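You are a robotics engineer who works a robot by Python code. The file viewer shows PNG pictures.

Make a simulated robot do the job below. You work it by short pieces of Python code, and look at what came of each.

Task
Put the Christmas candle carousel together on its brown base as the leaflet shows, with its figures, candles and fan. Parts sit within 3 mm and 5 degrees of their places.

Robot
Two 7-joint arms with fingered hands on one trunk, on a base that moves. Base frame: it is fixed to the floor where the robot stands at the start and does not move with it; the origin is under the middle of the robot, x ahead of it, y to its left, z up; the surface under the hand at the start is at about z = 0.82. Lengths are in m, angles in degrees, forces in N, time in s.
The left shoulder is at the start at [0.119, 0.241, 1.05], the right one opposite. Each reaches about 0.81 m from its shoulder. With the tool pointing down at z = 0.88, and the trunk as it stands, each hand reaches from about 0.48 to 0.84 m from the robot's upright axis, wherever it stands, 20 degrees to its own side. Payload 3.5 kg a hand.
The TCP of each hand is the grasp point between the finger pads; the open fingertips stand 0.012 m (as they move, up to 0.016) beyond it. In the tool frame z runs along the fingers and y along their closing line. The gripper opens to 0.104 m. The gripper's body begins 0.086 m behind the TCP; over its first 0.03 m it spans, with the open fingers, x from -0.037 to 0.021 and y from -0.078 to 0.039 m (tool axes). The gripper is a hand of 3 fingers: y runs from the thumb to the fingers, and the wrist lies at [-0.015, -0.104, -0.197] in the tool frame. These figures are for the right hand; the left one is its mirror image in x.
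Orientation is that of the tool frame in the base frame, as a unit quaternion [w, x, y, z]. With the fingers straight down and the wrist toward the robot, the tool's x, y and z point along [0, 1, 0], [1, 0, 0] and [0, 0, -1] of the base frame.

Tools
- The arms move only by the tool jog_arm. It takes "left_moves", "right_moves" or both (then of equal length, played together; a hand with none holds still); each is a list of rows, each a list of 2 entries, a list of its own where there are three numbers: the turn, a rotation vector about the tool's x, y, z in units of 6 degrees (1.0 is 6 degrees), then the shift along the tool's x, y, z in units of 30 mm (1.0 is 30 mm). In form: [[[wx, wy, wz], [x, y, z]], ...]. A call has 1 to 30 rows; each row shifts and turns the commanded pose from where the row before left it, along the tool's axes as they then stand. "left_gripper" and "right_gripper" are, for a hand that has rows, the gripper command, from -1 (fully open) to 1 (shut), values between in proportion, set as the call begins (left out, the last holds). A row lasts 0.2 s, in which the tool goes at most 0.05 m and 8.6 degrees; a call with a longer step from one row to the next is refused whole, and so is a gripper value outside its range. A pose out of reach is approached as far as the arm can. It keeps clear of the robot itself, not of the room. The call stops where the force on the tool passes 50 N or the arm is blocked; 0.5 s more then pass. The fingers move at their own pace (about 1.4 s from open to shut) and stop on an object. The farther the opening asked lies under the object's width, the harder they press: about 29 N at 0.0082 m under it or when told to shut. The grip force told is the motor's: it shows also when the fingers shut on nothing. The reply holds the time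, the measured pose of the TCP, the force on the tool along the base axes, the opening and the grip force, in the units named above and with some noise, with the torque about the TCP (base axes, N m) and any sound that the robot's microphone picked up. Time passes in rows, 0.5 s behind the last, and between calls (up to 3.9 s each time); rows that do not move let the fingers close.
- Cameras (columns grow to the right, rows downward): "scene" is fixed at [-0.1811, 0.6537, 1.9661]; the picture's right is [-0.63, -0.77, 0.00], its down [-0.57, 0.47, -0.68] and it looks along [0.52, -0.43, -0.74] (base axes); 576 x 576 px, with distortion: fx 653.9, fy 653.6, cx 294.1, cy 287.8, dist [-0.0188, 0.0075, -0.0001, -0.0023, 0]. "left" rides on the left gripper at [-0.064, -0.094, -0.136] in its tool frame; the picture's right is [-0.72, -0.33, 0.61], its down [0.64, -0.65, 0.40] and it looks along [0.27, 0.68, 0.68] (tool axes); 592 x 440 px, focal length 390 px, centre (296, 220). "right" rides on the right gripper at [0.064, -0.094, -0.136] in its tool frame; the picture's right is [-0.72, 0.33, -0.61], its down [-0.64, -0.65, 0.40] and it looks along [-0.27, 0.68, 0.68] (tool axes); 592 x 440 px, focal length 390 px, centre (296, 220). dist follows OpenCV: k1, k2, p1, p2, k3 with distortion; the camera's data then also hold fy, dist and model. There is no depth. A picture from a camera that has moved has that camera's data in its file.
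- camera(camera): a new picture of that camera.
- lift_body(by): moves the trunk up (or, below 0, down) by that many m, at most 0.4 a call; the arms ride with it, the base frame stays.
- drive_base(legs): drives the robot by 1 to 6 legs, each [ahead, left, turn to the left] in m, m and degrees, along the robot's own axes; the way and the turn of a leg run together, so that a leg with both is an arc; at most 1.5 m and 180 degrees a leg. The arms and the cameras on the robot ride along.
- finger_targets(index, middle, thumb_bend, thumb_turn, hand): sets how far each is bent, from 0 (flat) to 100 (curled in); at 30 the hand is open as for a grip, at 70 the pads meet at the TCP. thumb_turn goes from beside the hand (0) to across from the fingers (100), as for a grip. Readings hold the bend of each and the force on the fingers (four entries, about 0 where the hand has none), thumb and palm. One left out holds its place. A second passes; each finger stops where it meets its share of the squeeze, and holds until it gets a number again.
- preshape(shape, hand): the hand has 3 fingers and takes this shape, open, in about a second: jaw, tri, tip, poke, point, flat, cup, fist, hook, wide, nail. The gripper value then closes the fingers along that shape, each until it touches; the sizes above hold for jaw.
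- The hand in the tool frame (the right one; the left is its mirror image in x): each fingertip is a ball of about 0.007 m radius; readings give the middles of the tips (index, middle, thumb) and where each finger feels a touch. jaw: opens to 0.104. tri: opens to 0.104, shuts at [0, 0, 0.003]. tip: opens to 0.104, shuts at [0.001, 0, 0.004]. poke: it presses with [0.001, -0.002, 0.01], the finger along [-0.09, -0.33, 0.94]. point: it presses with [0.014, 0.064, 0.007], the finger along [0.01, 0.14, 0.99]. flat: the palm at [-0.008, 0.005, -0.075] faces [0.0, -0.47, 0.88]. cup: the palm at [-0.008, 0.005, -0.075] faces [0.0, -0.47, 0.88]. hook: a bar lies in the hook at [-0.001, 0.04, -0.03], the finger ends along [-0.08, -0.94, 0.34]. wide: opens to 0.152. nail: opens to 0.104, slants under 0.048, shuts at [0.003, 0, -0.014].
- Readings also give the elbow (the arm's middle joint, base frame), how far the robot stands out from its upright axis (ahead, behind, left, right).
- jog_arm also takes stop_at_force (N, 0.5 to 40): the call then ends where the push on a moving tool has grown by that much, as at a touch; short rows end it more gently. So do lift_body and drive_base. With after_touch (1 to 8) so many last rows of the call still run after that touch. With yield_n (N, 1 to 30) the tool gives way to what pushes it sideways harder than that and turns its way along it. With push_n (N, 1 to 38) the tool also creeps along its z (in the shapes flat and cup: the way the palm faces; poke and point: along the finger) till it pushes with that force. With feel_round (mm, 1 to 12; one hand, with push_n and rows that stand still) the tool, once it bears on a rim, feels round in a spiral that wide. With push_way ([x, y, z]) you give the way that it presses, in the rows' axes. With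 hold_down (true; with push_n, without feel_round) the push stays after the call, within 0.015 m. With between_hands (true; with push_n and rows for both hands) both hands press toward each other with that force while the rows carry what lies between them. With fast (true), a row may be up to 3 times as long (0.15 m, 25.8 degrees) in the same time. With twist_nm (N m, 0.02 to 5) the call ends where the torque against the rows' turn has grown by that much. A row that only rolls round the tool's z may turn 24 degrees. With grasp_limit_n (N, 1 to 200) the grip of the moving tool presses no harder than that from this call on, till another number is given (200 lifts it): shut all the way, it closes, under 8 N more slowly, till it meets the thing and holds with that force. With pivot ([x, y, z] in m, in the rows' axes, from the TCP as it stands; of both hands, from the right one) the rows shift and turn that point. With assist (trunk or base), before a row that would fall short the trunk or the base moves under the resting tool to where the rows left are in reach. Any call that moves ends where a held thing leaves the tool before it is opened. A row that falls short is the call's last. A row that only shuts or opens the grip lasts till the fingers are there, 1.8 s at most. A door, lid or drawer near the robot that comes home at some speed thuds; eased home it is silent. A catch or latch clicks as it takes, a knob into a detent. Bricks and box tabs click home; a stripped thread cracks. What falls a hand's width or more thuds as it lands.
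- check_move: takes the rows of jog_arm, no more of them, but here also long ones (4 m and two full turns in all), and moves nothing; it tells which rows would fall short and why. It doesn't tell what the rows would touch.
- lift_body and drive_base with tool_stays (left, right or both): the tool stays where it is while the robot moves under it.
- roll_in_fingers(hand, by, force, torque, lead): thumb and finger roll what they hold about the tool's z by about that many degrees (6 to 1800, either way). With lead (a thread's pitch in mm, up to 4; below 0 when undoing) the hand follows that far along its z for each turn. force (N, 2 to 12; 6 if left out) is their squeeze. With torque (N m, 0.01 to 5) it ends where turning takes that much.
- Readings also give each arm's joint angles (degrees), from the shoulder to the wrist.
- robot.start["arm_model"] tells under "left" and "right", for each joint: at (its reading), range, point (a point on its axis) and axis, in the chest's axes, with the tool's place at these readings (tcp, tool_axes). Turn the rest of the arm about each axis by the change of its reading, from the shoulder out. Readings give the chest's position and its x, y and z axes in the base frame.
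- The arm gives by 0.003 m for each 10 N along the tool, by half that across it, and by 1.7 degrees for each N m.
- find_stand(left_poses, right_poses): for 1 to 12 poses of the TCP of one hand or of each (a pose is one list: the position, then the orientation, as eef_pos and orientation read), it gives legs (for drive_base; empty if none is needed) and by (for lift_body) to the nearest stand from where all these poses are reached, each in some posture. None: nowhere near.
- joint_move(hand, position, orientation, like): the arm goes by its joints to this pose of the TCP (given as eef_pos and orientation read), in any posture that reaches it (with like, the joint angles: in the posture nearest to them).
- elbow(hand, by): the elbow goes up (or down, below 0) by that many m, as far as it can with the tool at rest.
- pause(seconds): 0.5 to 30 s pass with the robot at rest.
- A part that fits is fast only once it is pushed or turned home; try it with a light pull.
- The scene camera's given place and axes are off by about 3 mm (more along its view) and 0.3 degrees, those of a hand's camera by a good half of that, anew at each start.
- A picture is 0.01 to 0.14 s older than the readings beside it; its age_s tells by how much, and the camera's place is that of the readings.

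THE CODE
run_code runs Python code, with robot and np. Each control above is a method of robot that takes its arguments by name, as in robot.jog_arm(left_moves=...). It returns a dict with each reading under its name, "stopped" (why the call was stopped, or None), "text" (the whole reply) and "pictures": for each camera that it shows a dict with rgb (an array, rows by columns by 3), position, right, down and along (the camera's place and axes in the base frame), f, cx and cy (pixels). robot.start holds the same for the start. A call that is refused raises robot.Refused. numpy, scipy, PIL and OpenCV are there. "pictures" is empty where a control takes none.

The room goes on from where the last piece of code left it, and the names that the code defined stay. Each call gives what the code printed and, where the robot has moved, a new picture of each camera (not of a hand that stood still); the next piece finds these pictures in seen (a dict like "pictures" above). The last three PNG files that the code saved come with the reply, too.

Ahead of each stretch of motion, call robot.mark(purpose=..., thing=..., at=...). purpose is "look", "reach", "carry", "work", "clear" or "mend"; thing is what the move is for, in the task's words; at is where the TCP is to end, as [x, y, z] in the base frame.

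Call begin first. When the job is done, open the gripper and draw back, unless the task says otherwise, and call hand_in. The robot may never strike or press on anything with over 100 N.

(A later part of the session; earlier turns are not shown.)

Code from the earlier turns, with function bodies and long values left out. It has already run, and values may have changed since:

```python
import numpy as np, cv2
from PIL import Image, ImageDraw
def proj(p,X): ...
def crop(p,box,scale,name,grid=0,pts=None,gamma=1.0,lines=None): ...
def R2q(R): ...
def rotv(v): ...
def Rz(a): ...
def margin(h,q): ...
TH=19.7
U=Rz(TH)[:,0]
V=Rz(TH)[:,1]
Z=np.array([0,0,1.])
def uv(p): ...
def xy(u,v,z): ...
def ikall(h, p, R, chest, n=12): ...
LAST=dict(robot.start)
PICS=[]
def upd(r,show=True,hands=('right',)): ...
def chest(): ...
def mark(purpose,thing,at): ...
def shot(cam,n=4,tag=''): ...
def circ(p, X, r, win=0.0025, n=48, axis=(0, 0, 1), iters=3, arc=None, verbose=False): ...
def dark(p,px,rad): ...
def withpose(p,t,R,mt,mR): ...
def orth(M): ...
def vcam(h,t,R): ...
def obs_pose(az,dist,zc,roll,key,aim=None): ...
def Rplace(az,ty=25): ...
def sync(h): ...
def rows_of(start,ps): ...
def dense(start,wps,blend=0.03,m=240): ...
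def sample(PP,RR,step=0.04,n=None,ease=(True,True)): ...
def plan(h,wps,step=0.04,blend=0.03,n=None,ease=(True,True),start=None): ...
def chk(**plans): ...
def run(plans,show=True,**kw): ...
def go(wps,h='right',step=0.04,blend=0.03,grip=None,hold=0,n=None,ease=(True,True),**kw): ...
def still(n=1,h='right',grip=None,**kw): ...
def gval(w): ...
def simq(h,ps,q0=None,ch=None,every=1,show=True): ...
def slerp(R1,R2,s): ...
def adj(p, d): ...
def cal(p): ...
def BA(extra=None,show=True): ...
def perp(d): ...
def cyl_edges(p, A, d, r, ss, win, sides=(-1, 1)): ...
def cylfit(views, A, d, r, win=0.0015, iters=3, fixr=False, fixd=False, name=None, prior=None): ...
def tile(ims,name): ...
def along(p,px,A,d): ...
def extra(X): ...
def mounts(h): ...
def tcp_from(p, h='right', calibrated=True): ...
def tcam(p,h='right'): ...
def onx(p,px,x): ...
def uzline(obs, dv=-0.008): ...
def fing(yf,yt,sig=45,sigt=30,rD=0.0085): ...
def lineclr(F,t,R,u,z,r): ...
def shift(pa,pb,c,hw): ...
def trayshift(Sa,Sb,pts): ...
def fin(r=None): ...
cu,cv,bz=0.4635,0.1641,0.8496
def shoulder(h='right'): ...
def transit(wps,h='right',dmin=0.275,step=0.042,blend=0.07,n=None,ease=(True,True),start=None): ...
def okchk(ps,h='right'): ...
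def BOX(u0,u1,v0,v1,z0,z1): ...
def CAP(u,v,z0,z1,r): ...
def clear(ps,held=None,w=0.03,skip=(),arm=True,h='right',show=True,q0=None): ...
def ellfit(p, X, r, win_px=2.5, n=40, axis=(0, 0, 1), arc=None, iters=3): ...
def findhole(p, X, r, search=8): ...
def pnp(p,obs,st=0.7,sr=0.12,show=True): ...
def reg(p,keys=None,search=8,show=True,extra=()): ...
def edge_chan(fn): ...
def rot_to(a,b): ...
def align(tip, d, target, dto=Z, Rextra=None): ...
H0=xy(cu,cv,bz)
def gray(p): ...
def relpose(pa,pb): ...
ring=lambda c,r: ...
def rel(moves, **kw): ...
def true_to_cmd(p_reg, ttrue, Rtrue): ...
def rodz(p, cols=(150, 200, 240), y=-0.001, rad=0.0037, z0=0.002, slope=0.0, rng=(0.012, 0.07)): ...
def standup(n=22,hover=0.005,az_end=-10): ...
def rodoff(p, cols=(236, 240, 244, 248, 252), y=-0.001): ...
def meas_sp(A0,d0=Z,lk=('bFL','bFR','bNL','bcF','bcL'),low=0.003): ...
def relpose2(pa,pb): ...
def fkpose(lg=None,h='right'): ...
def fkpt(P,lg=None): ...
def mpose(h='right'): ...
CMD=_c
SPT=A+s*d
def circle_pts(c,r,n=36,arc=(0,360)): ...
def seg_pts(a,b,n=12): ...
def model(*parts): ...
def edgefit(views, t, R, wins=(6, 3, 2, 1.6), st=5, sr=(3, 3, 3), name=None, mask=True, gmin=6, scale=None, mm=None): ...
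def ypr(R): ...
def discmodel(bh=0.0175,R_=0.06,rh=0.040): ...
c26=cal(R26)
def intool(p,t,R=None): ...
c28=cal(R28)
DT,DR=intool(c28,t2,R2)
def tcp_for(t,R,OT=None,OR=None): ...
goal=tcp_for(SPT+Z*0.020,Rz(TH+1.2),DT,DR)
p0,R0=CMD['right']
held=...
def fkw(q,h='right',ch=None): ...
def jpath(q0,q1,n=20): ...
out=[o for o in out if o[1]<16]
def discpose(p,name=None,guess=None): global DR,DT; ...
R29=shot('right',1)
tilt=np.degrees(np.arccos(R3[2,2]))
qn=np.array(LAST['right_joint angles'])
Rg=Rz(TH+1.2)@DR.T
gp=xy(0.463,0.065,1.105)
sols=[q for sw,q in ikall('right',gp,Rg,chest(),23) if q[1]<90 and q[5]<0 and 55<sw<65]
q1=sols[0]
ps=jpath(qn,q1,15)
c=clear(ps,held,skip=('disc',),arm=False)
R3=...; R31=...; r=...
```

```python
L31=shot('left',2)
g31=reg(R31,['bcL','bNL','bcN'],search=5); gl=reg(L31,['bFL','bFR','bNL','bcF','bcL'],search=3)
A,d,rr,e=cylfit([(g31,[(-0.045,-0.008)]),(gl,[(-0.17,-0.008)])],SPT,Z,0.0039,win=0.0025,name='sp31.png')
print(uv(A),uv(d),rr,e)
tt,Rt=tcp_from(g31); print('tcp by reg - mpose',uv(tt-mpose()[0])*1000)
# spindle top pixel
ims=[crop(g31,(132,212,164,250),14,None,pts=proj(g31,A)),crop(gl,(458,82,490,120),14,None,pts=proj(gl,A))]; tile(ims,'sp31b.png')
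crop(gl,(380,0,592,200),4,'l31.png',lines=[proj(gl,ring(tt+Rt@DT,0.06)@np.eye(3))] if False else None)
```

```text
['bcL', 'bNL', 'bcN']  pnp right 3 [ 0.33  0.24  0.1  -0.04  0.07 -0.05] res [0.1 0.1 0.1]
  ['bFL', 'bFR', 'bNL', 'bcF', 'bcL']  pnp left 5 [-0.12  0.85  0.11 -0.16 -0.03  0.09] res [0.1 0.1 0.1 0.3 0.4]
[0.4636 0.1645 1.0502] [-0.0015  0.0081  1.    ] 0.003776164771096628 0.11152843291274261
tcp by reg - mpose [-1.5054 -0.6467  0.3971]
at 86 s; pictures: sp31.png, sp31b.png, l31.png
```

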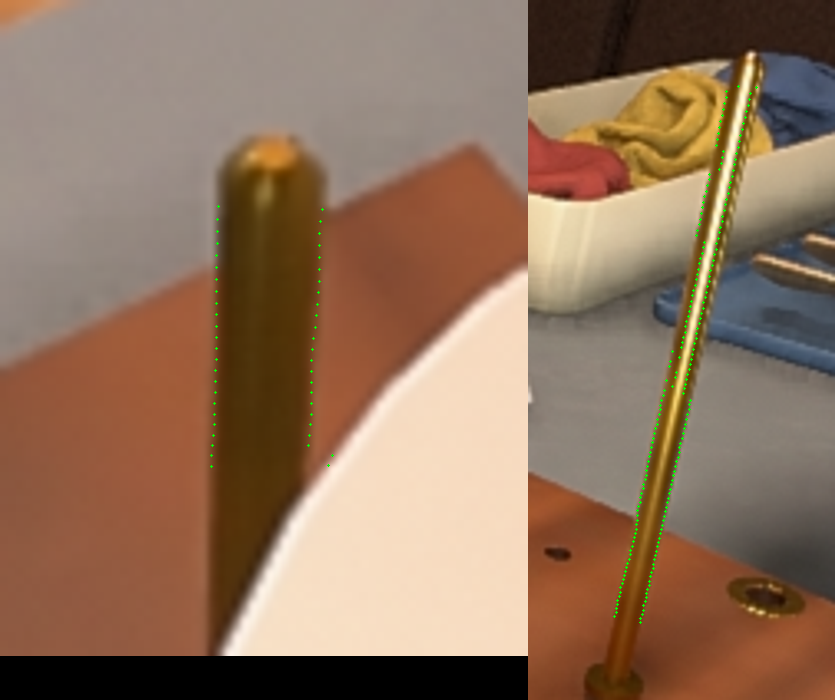

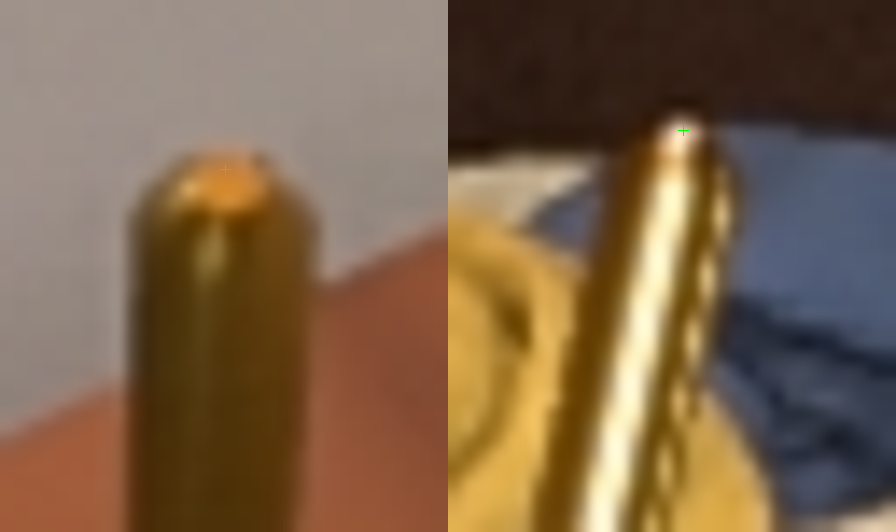

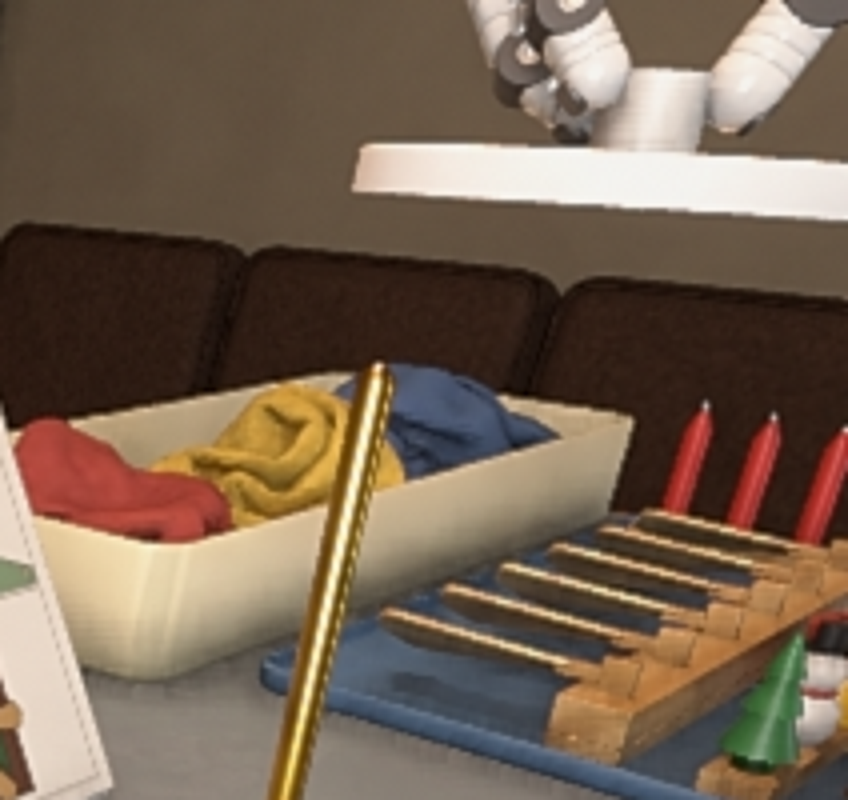

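```python
SP1=xy(0.4636,0.1641,1.0498)
tg=tcp_for(SP1+Z*0.0135,Rz(TH+1.2),DT,DR)
g=true_to_cmd(g31,*tg); print(uv(g[0]))
ps=plan('right',[(g[0]+Z*0.012-V*0.01,g[1]),g],blend=0.02,n=6)
r=run({'right':ps+[ps[-1]]}); fin()
R32=shot('right',2); L32=shot('left',2)
g32=reg(R32,['bNL','bcN','bNR','bcL'],search=5); gl=reg(L32,['bFL','bFR','bNL','bcF','bcL'],search=3)
t3,R3=discpose(R32,'d32.png'); tt,Rt=tcp_from(g32); bot=tt+Rt@(DT-DR[:,2]*0.010); print('bore bottom - tip',uv(bot-SP1)*1000,ypr(Rt@DR),'tcp by reg - mpose',uv(tt-mpose()[0])*1000)
a=np.linspace(0,2*np.pi,60); cc=lambda c,r,R:c+r*(np.outer(np.cos(a),R[:,0])+np.outer(np.sin(a),R[:,1]))
Rw=Rt@DR; top=tt+Rt@DT
crop(gl,(380,20,592,140),5,'l32.png',lines=[proj(gl,cc(top,0.06,Rw)),proj(gl,cc(top+Rw[:,2]*0.018,0.0108,Rw))],pts=proj(gl,np.array([bot,SP1])))
```

```text
[0.4641 0.1664 1.0816]
t=88.2 stopped=None
  right uv [0.4636 0.1671 1.0822] F [0.4, 0.4, 0.7] M [-0.01, 0.03, -0.01] w 0.0151 gf 7.2 q [75.2, 27.9, -54.7, 115.1, 48.8, -92.9, 76.0]
  >> right joints allow a turn about the tool's z of: [120.0, -210.0]
   right n 7 meas-cmd mm [0.1 0.5 0.1] deg [ 0.08  0.13 -0.05]
  tips [[0.0063, 0.0138, 0.0038], [-0.0109, 0.0124, 0.0042], [0.0015, -0.0149, 0.0032]] ff [3.3, 2.7, 0.1, 0.0, 5.5, 0.0] bend [65.0, 66.0, 64.0, 100.0] touch [[0.0049, 0.009, 0.0027], [-0.0077, 0.0086, 0.0055], [0.0003, -0.0107, 0.0041]]
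  ['bNL']  pnp right 1 [ 0.39  0.05  0.18  0.01  0.08 -0.04] res [0.]
  ['bFL', 'bFR', 'bNL', 'bcF', 'bcL']  pnp left 5 [-0.19  0.87  0.13 -0.15 -0.03  0.12] res [0.1 0.1 0.2 0.2 0.4]
disc [0.4635 0.1651 1.0644] tilt(u,v) -0.09 0.89 yaw 0.24 {'med': 0.22, 'n': [110], 'sd': array([0.04, 0.07, 0.12, 0.15, 0.26, 0.08])} DT [-7.885   0.2466 16.317 ]
bore bottom - tip [0.4766 0.4289 4.6794] tilt(u,v) -0.15 0.94 yaw 0.22 tcp by reg - mpose [-1.1639 -0.5211  0.7933]
at 88 s; pictures: scene, right, d32.png, l32.png
```

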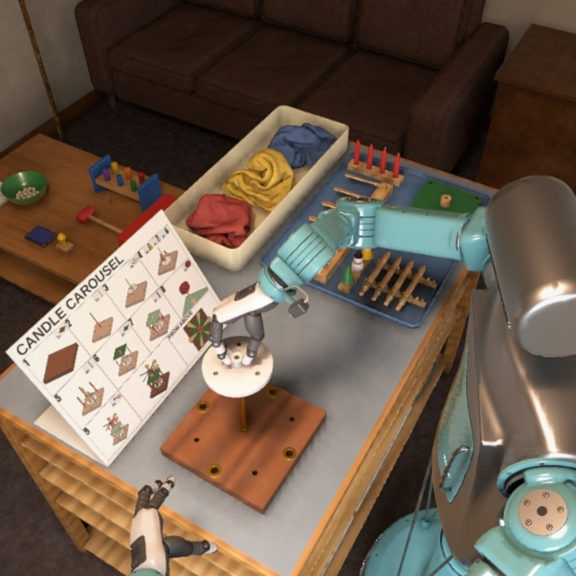

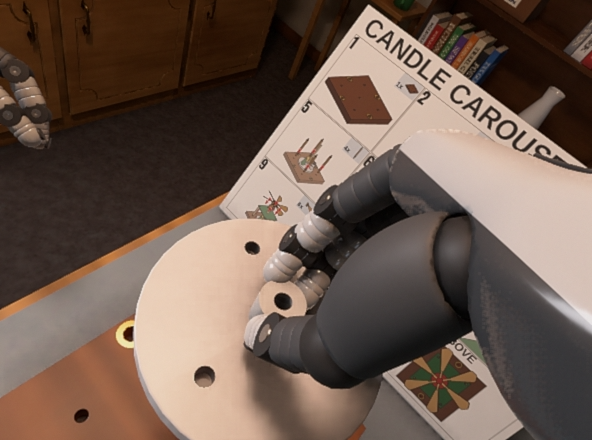

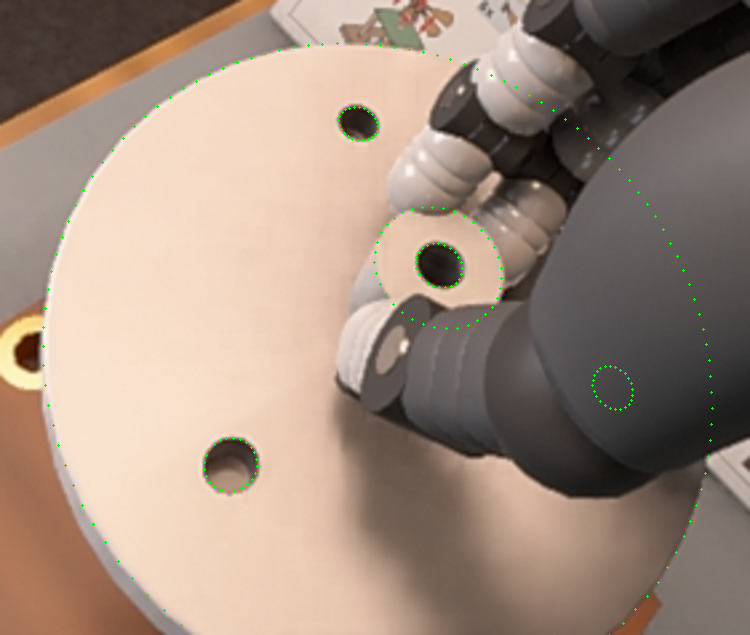

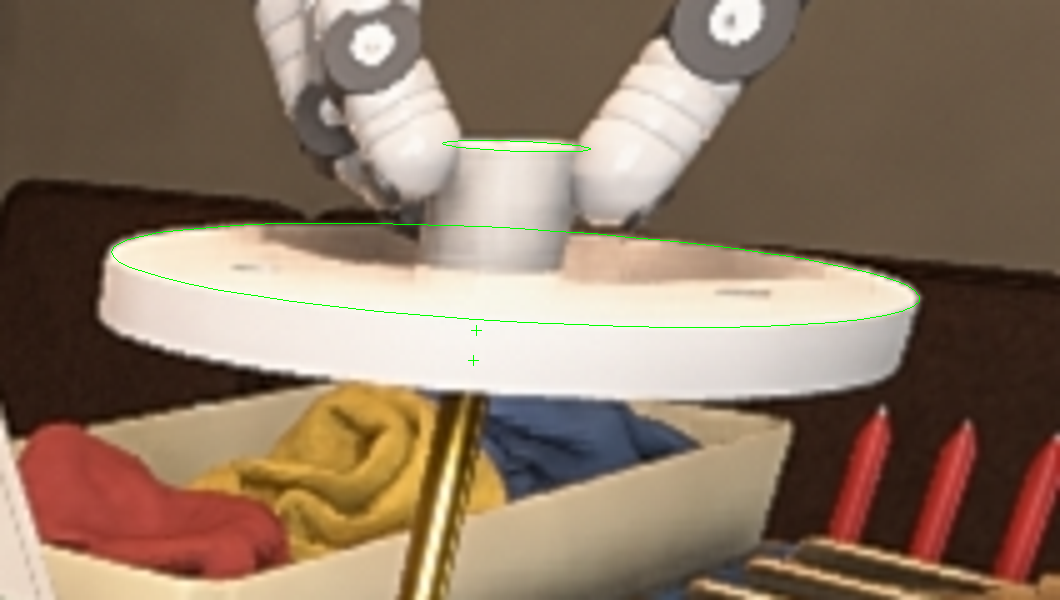

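```python
def disc_at(h,preg): return true_to_cmd(preg,*tcp_for(SP1+Z*(0.010+h),Rz(TH+0.6),DT,DR))
ps=[disc_at(h/1000,g32) for h in (3,1,-1,-3,-5,-8,-12,-17,-22,-27,-32,-37)]
r=run({'right':ps},stop_at_force=3); fin()
R33=shot('right',2); t3,R3=discpose(R33,'d33.png'); L33=shot('left',1); crop(L33,(380,20,592,200),5,'l33.png')
```

```text
t=91.0 stopped=None
  right uv [0.4636 0.1658 1.0394] F [0.3, -0.3, 0.3] M [-0.01, 0.03, -0.02] w 0.015 gf 6.8 q [69.3, 29.7, -56.7, 116.4, 44.0, -87.8, 75.9]
  >> right joints allow a turn about the tool's z of: [110.0, -210.0]
   right n 12 meas-cmd mm [-0.3  0.6 -0.8] deg [-0.11  0.07 -0.09]
  tips [[0.0063, 0.0138, 0.0038], [-0.0109, 0.0124, 0.0042], [0.0015, -0.0149, 0.0032]] ff [3.3, 2.2, 0.0, 0.0, 5.2, 0.0] bend [65.0, 66.0, 64.0, 100.0] touch [[0.0047, 0.0083, 0.003], [-0.008, 0.009, 0.0053], [0.0006, -0.0108, 0.0031]]
disc [0.4633 0.1647 1.0232] tilt(u,v) 0.53 -0.33 yaw -0.23 {'med': 0.21, 'n': [110], 'sd': array([0.05, 0.09, 0.14, 0.16, 0.25, 0.09])} DT [-7.7253  0.2207 16.5965]
at 91 s; pictures: scene, right, d33.png, l33.png
```

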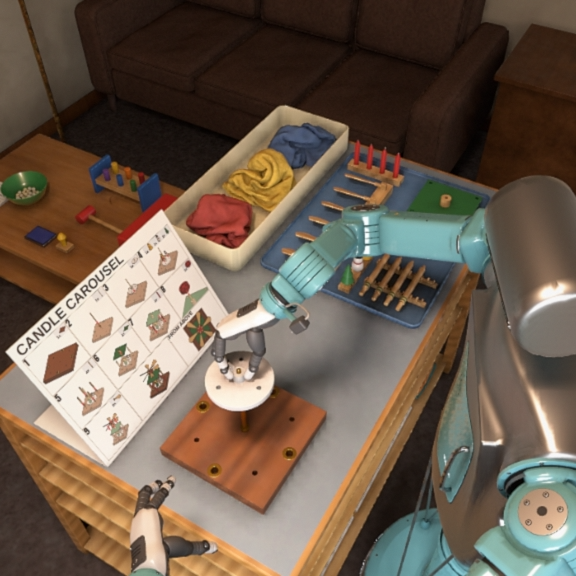

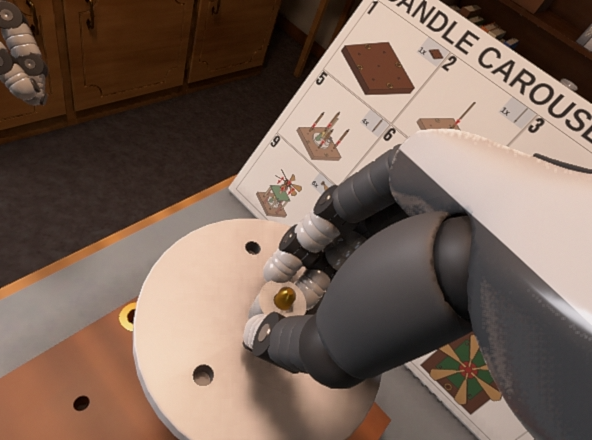

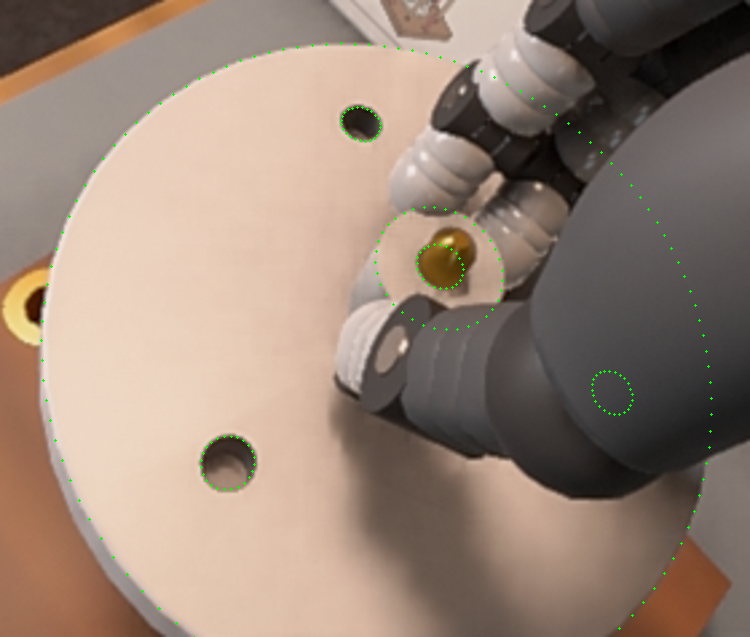

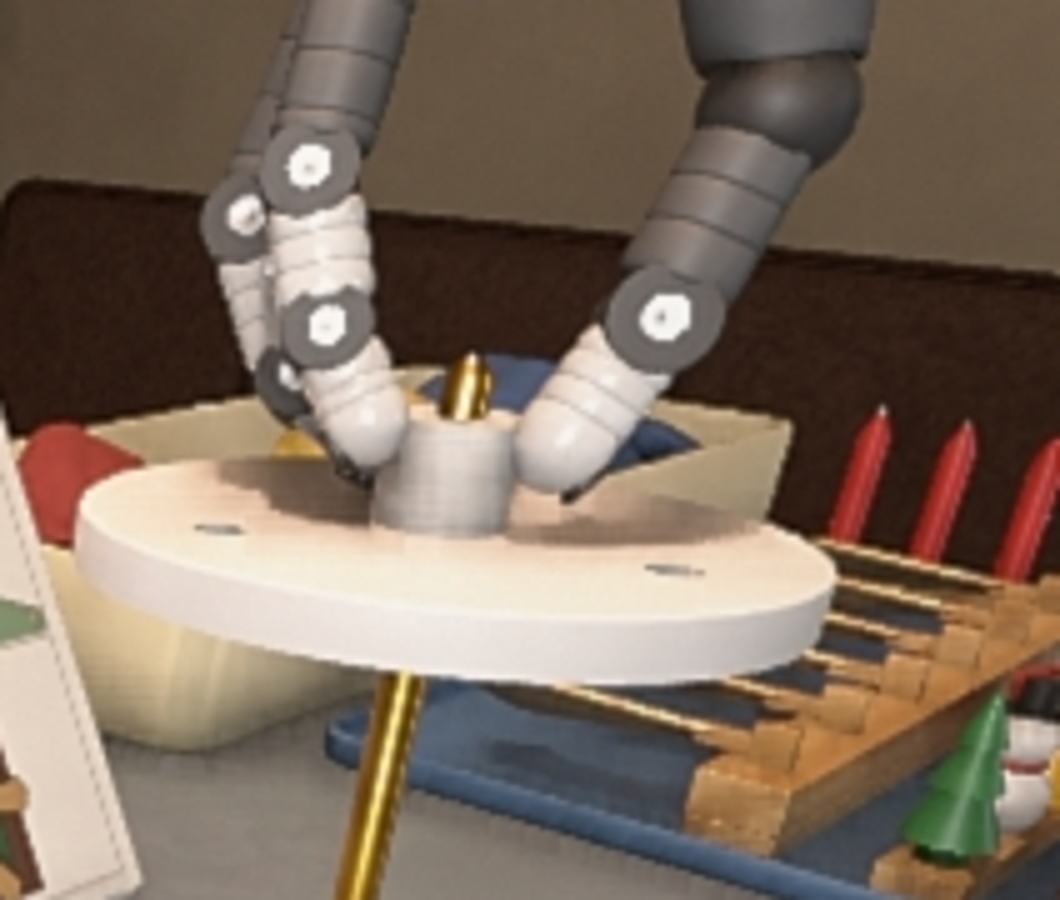

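```python
g33=reg(R33,['bNL'],search=5)
tt,Rt=tcp_from(g33)
p1,R1=CMD['right']; piv=p1+R1@(DT+DR[:,2]*0.006)
def low(dz,ang,sh=np.zeros(3)):
    Q=rotv(np.radians(ang)*R1[:,1]); return piv+Q@(p1-piv)-Z*dz+sh,Q@R1
bot=tt+Rt@(DT-DR[:,2]*0.010); D=bot[2]-(bz+0.008); print(D,uv(bot-SP1)*1000)
dzs=list(np.linspace(0.012,D-0.003,12))+[D-0.002,D-0.001,D,D+0.001,D+0.002]
ps=[low(z,min(2.0,z/0.05*2.0),xy(0,-0.0003,0)) for z in dzs]
print(ypr(ps[-1][1]@DR))
if okchk(ps):
    r=run({'right':ps},stop_at_force=3.5); fin()
    R34=shot('right',2); t3,R3=discpose(R34,'d34.png'); L34=shot('left',2); crop(L34,(300,60,592,400),3,'l34.png')
```

```text
['bNL']  pnp right 1 [ 0.21  0.27 -0.01 -0.04  0.03 -0.04] res [0.]
0.15553724006630698 [ -0.3766   0.1281 -36.6628]
tilt(u,v) 1.29 -2.15 yaw -0.20
t=98.7 stopped=stopped in row 17 (right hand): the force on the tool changed by as much as was asked; the commanded pose now lies on the row's line, as far along as the tool got
  right uv [0.4651 0.1664 0.8861] F [0.2, 0.4, 1.6] M [-0.03, 0.01, -0.04] w 0.0156 gf 7.2 q [52.2, 32.3, -64.8, 108.8, 26.8, -65.8, 76.3]
  >> right joints allow a turn about the tool's z of: [130.0, -40.0] | stopped in row 17 (right hand): the force on the tool changed by as much as was asked; the commanded pose now lies on the row's line, as far along as the tool got
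   right n 17 meas-cmd mm [1.4 1.2 3.5] deg [ 0.1  -0.26 -0.02]
   (resync)
  tips [[0.0063, 0.0141, 0.0028], [-0.0113, 0.013, 0.0032], [0.0015, -0.0149, 0.0032]] ff [4.0, 3.4, 0.0, 0.0, 6.3, 0.0] bend [66.0, 66.0, 64.0, 100.0] touch [[0.0033, 0.0083, 0.0027], [-0.0085, 0.0083, 0.0035], [0.0005, -0.0111, 0.0024]]
disc [0.4633 0.1638 0.8684] tilt(u,v) 1.22 -0.87 yaw -0.24 {'med': 0.2, 'n': [110], 'sd': array([0.04, 0.07, 0.11, 0.14, 0.24, 0.08])} DT [-7.9047 -0.2771 15.4778]
at 99 s; pictures: scene, right, d34.png, l34.png
```

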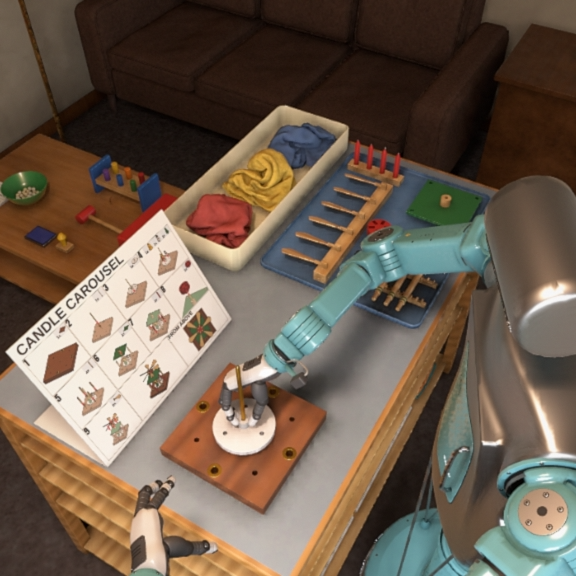

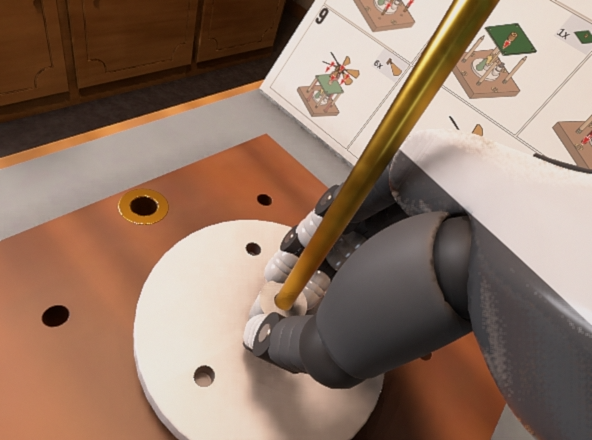

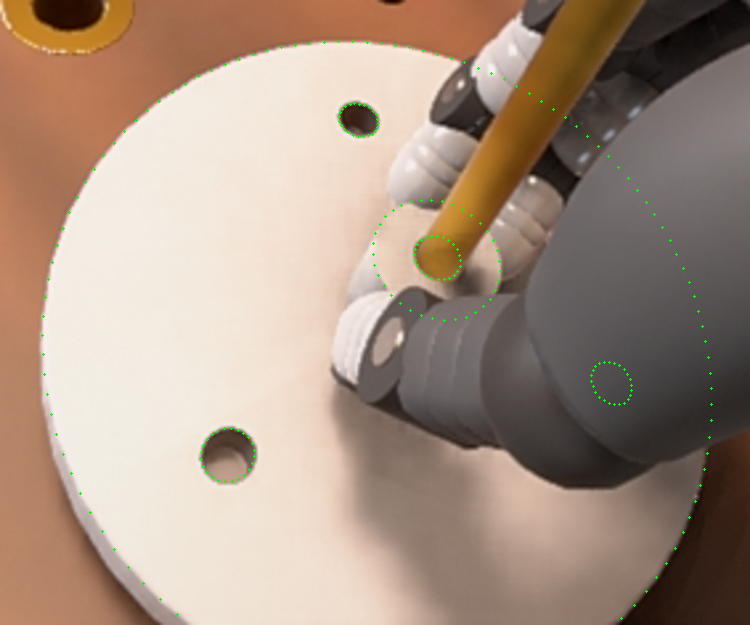

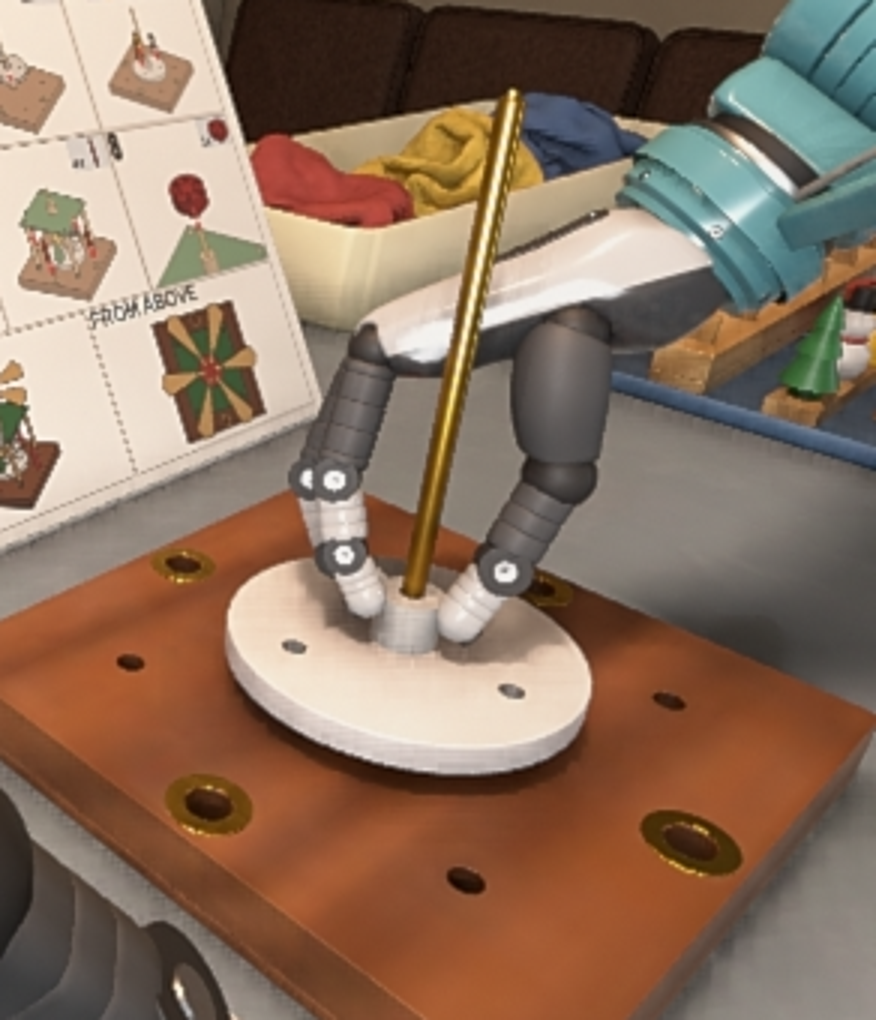

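```python
def discw(Rp,Lp,t0,R0_,name=None):
    g=reg(Rp,['bNL','bcL','bFL'],search=5,show=False); gl=reg(Lp,['bFL','bNL','bcL','bNR','bcN'],search=3,show=False)
    lm=model(circle_pts((0,0,0),0.06,40,(170,250)),circle_pts((0,0,0),0.06,40,(-10,70)),circle_pts((0,0,-0.010),0.06,40,(50,190)))
    t,R,info=edgefit([(g,discmodel(0.018)),(gl,lm)],t0,R0_,wins=(4,2,1.6),sr=(3,3,3),name=name)
    print('disc-H0',uv(t-H0)*1000,ypr(R),info); return t,R
tD,RD_=discw(R34,L34,t3,R3,'d34b.png')
mark('work','disc',CMD['right'][0]-Z*0.003)
r=rel([(-0.2,-0.2,-0.8),(-0.4,-0.4,-1.6),(-0.5,-0.5,-2.4),(-0.5,-0.5,-3.2),(-0.5,-0.5,-4),(-0.5,-0.5,-5),(-0.5,-0.5,-6),(-0.5,-0.5,-7),(-0.5,-0.5,-8),(-0.5,-0.5,-9),(-0.5,-0.5,-10)],stop_at_force=14); fin()
R35=shot('right',2); L35=shot('left',2); tD,RD_=discw(R35,L35,tD,RD_,'d35b.png')
```

```text
disc-H0 [ 0.8524 -0.2733 17.9926] tilt(u,v) 1.22 -0.91 yaw -0.19 {'med': 0.13, 'n': [110, 120], 'sd': array([0.03, 0.04, 0.06, 0.08, 0.09, 0.08])}
t=101.3 stopped=None
  right uv [0.4644 0.1667 0.8827] F [0.6, 0.4, 12.2] M [-0.01, -0.07, -0.01] w 0.0165 gf 7.2 q [51.5, 32.3, -64.8, 108.5, 26.0, -64.9, 76.3]
  >> right joints allow a turn about the tool's z of: [130.0, -40.0]
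   right n 11 meas-cmd mm [-0.5  0.1  6.9] deg [ 0.47 -0.55 -0.01]
  tips [[0.0062, 0.0126, 0.0037], [-0.0107, 0.012, 0.003], [0.0017, -0.0167, 0.0023]] ff [3.6, 10.2, 0.0, 0.1, 7.4, 0.0] bend [66.0, 67.0, 63.0, 100.0] touch [[0.004, 0.0093, 0.0022], [-0.0105, 0.0086, 0.0084], [-0.0002, -0.0109, 0.0026]]
disc-H0 [ 0.9798 -0.3624 18.0476] tilt(u,v) 1.62 -0.87 yaw -0.21 {'med': 0.15, 'n': [110, 120], 'sd': array([0.03, 0.04, 0.06, 0.08, 0.09, 0.09])}
at 101 s; pictures: scene, d34b.png, d35b.png
```

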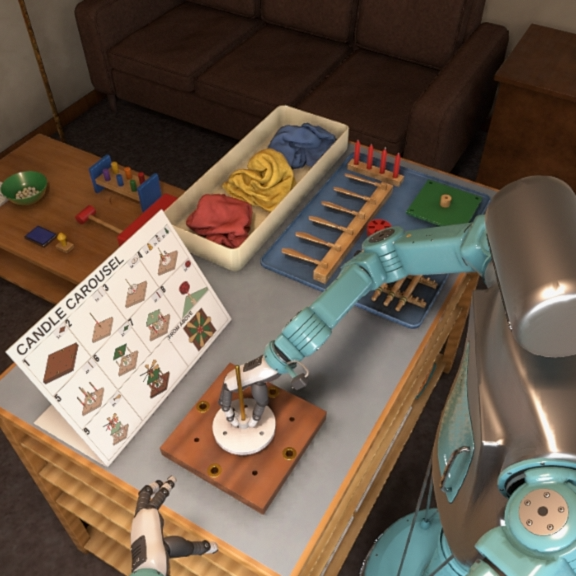

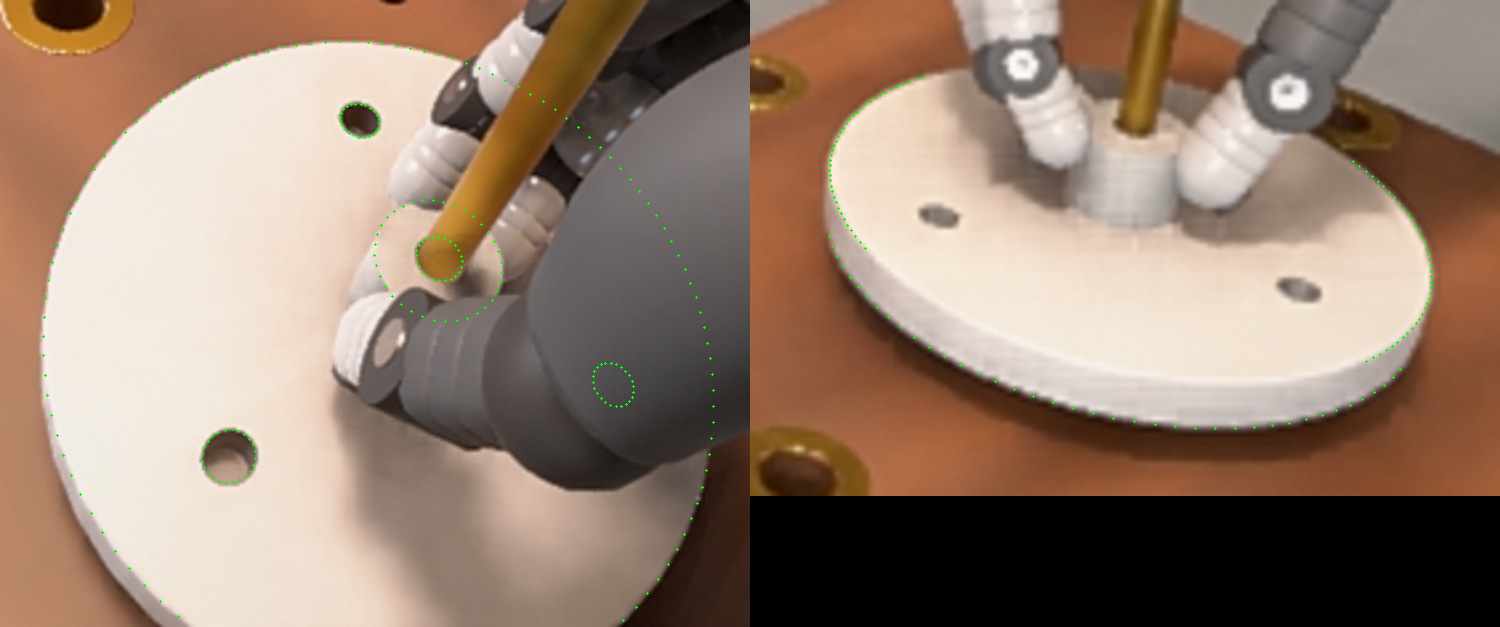

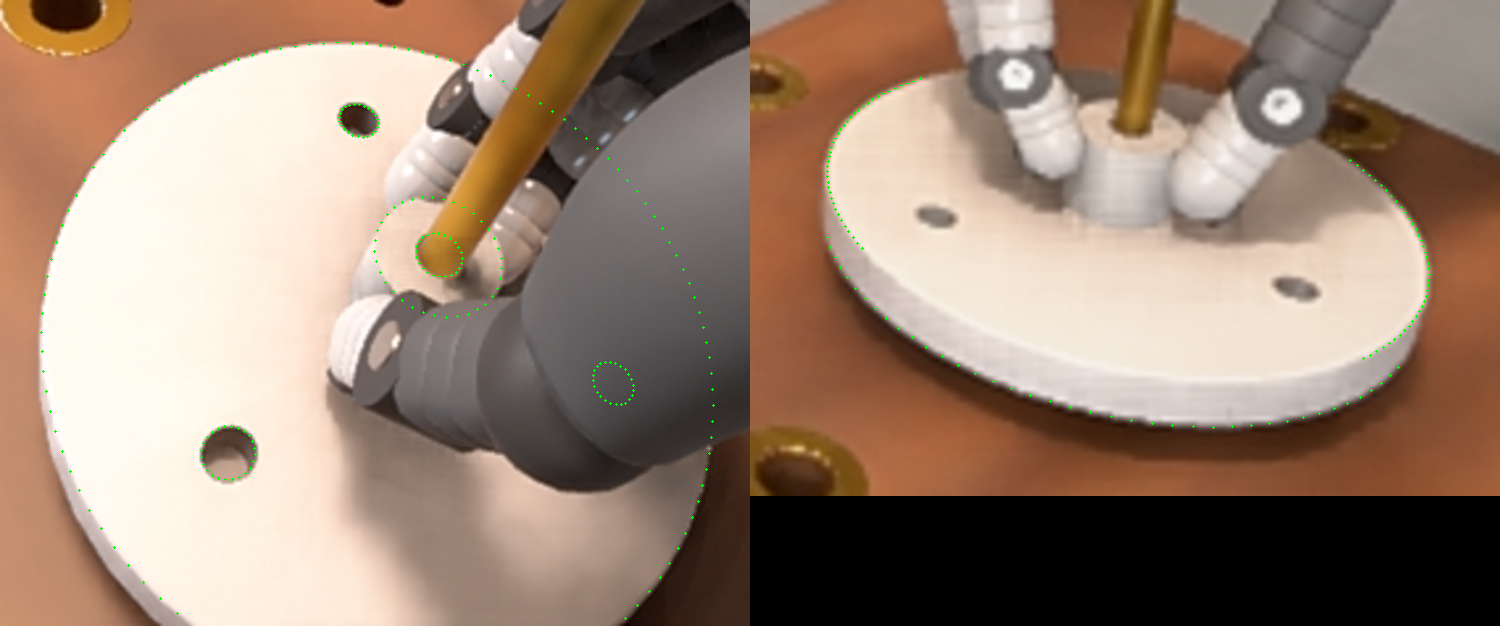

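```python
print([(i,p['cam'],uv(p['position']).round(2)) for i,p in enumerate(PICS) if p['cam']=='right' and uv(p['position'])[1]<-0.2])
FG={'tree':xy(0.480,-0.292,0),'snow':xy(0.481,-0.3437,0),'bell':xy(0.481,-0.395,0)}
def sideview(p,c,z0=0.825,z1=0.91,hw=0.025,res=0.00012,name=None,lab=True):
    d=c-p['position']; d[2]=0; d/=np.linalg.norm(d); e=np.cross(d,Z)
    xs=np.arange(-hw,hw,res); zs=np.arange(z1,z0,-res); XX,ZZ=np.meshgrid(xs,zs); P=np.array([c[0],c[1],0])+XX[...,None]*e+ZZ[...,None]*Z
    px=proj(p,P.reshape(-1,3)).reshape(*XX.shape,2).astype(np.float32); rgb=np.clip(255*(np.clip(p['rgb'],0,255)/255.)**0.75,0,255).astype(np.uint8)
    im=Image.fromarray(cv2.remap(rgb,px[...,0],px[...,1],cv2.INTER_CUBIC)); dr=ImageDraw.Draw(im)
    for z in np.arange(np.ceil(z0/0.005)*0.005,z1,0.005):
        y=(z1-z)/res; dr.text((2,y-5),'%.0f'%(z*1000),fill=(255,255,0))
        for x in np.arange(-0.02,0.021,0.005): X_=(x+hw)/res; dr.ellipse([X_-1,y-1,X_+1,y+1],fill=(0,255,255))
    el=np.degrees(np.arctan2(p['position'][2]-0.87,np.linalg.norm((c-p['position'])[:2]))); dr.text((40,2),'el %.0f az %.0f'%(el,np.degrees(np.arctan2(d@V,d@U))),fill=(255,255,255))
    if name: im.save(name)
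    return im
tile([sideview(c28,c) for c in FG.values()],'fg_a.png')
gl=reg(L35,['bFL','bNL','bcL','bNR','bcN'],search=3,show=False)
L31r=reg(L31,['bFL','bFR','bNL','bcF','bcL'],search=3,show=False)
tile([sideview(L31r,c) for c in FG.values()],'fg_b.png')
```

```text
[(2, 'right', array([ 0.27, -0.36,  1.19])), (3, 'right', array([ 0.33, -0.31,  1.19])), (5, 'right', array([ 0.16, -0.41,  1.07])), (6, 'right', array([ 0.18, -0.38,  0.99])), (9, 'right', array([ 0.19, -0.37,  0.97])), (11, 'right', array([ 0.18, -0.37,  0.97])), (12, 'right', array([ 0.16, -0.35,  0.94])), (14, 'right', array([ 0.18, -0.31,  0.95])), (15, 'right', array([ 0.18, -0.31,  0.95])), (17, 'right', array([ 0.18, -0.31,  0.95])), (18, 'right', array([ 0.18, -0.31,  0.95])), (19, 'right', array([ 0.18, -0.31,  1.  ])), (57, 'right', array([ 0.31, -0.56,  1.02])), (59, 'right', array([ 0.31, -0.56,  1.02])), (62, 'right', array([ 0.31, -0.56,  1.  ])), (63, 'right', array([ 0.31, -0.56,  1.  ])), (64, 'right', array([ 0.31, -0.56,  1.02])), (65, 'right', array([ 0.33, -0.24,  1.13]))]
at 101 s; pictures: fg_a.png, fg_b.png
```

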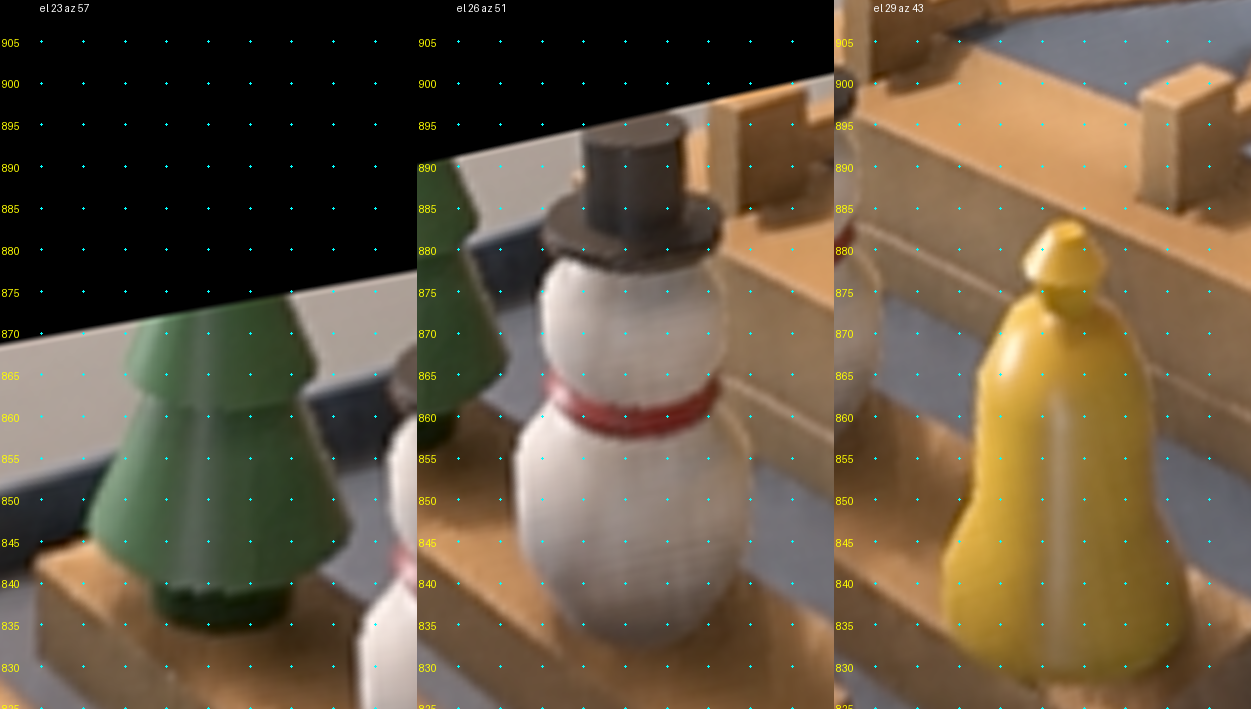

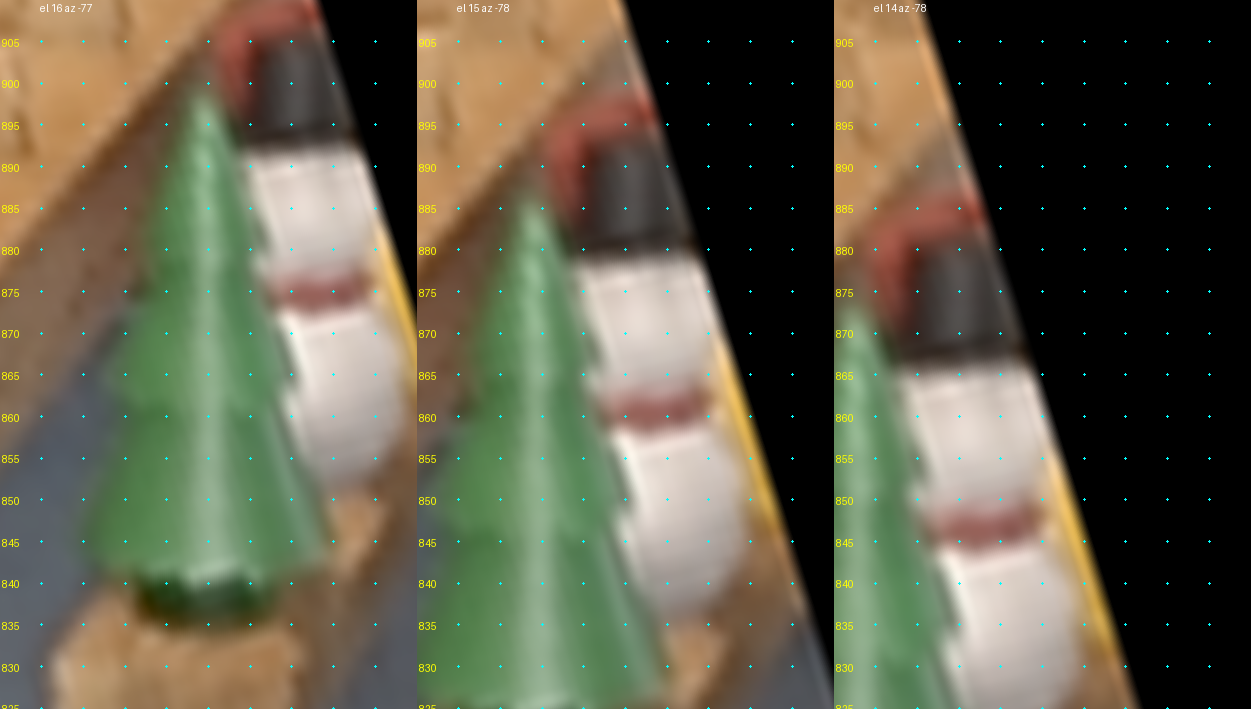

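```python
tile([sideview(cal(PICS[14]),c,hw=0.022) for c in FG.values()],'fg_c.png')
tile([sideview(cal(PICS[12]),c,hw=0.022) for c in FG.values()],'fg_d.png')
tile([sideview(c26,c,hw=0.022) for c in FG.values()],'fg_e.png')
```

```text
at 101 s; pictures: fg_c.png, fg_d.png, fg_e.png
```

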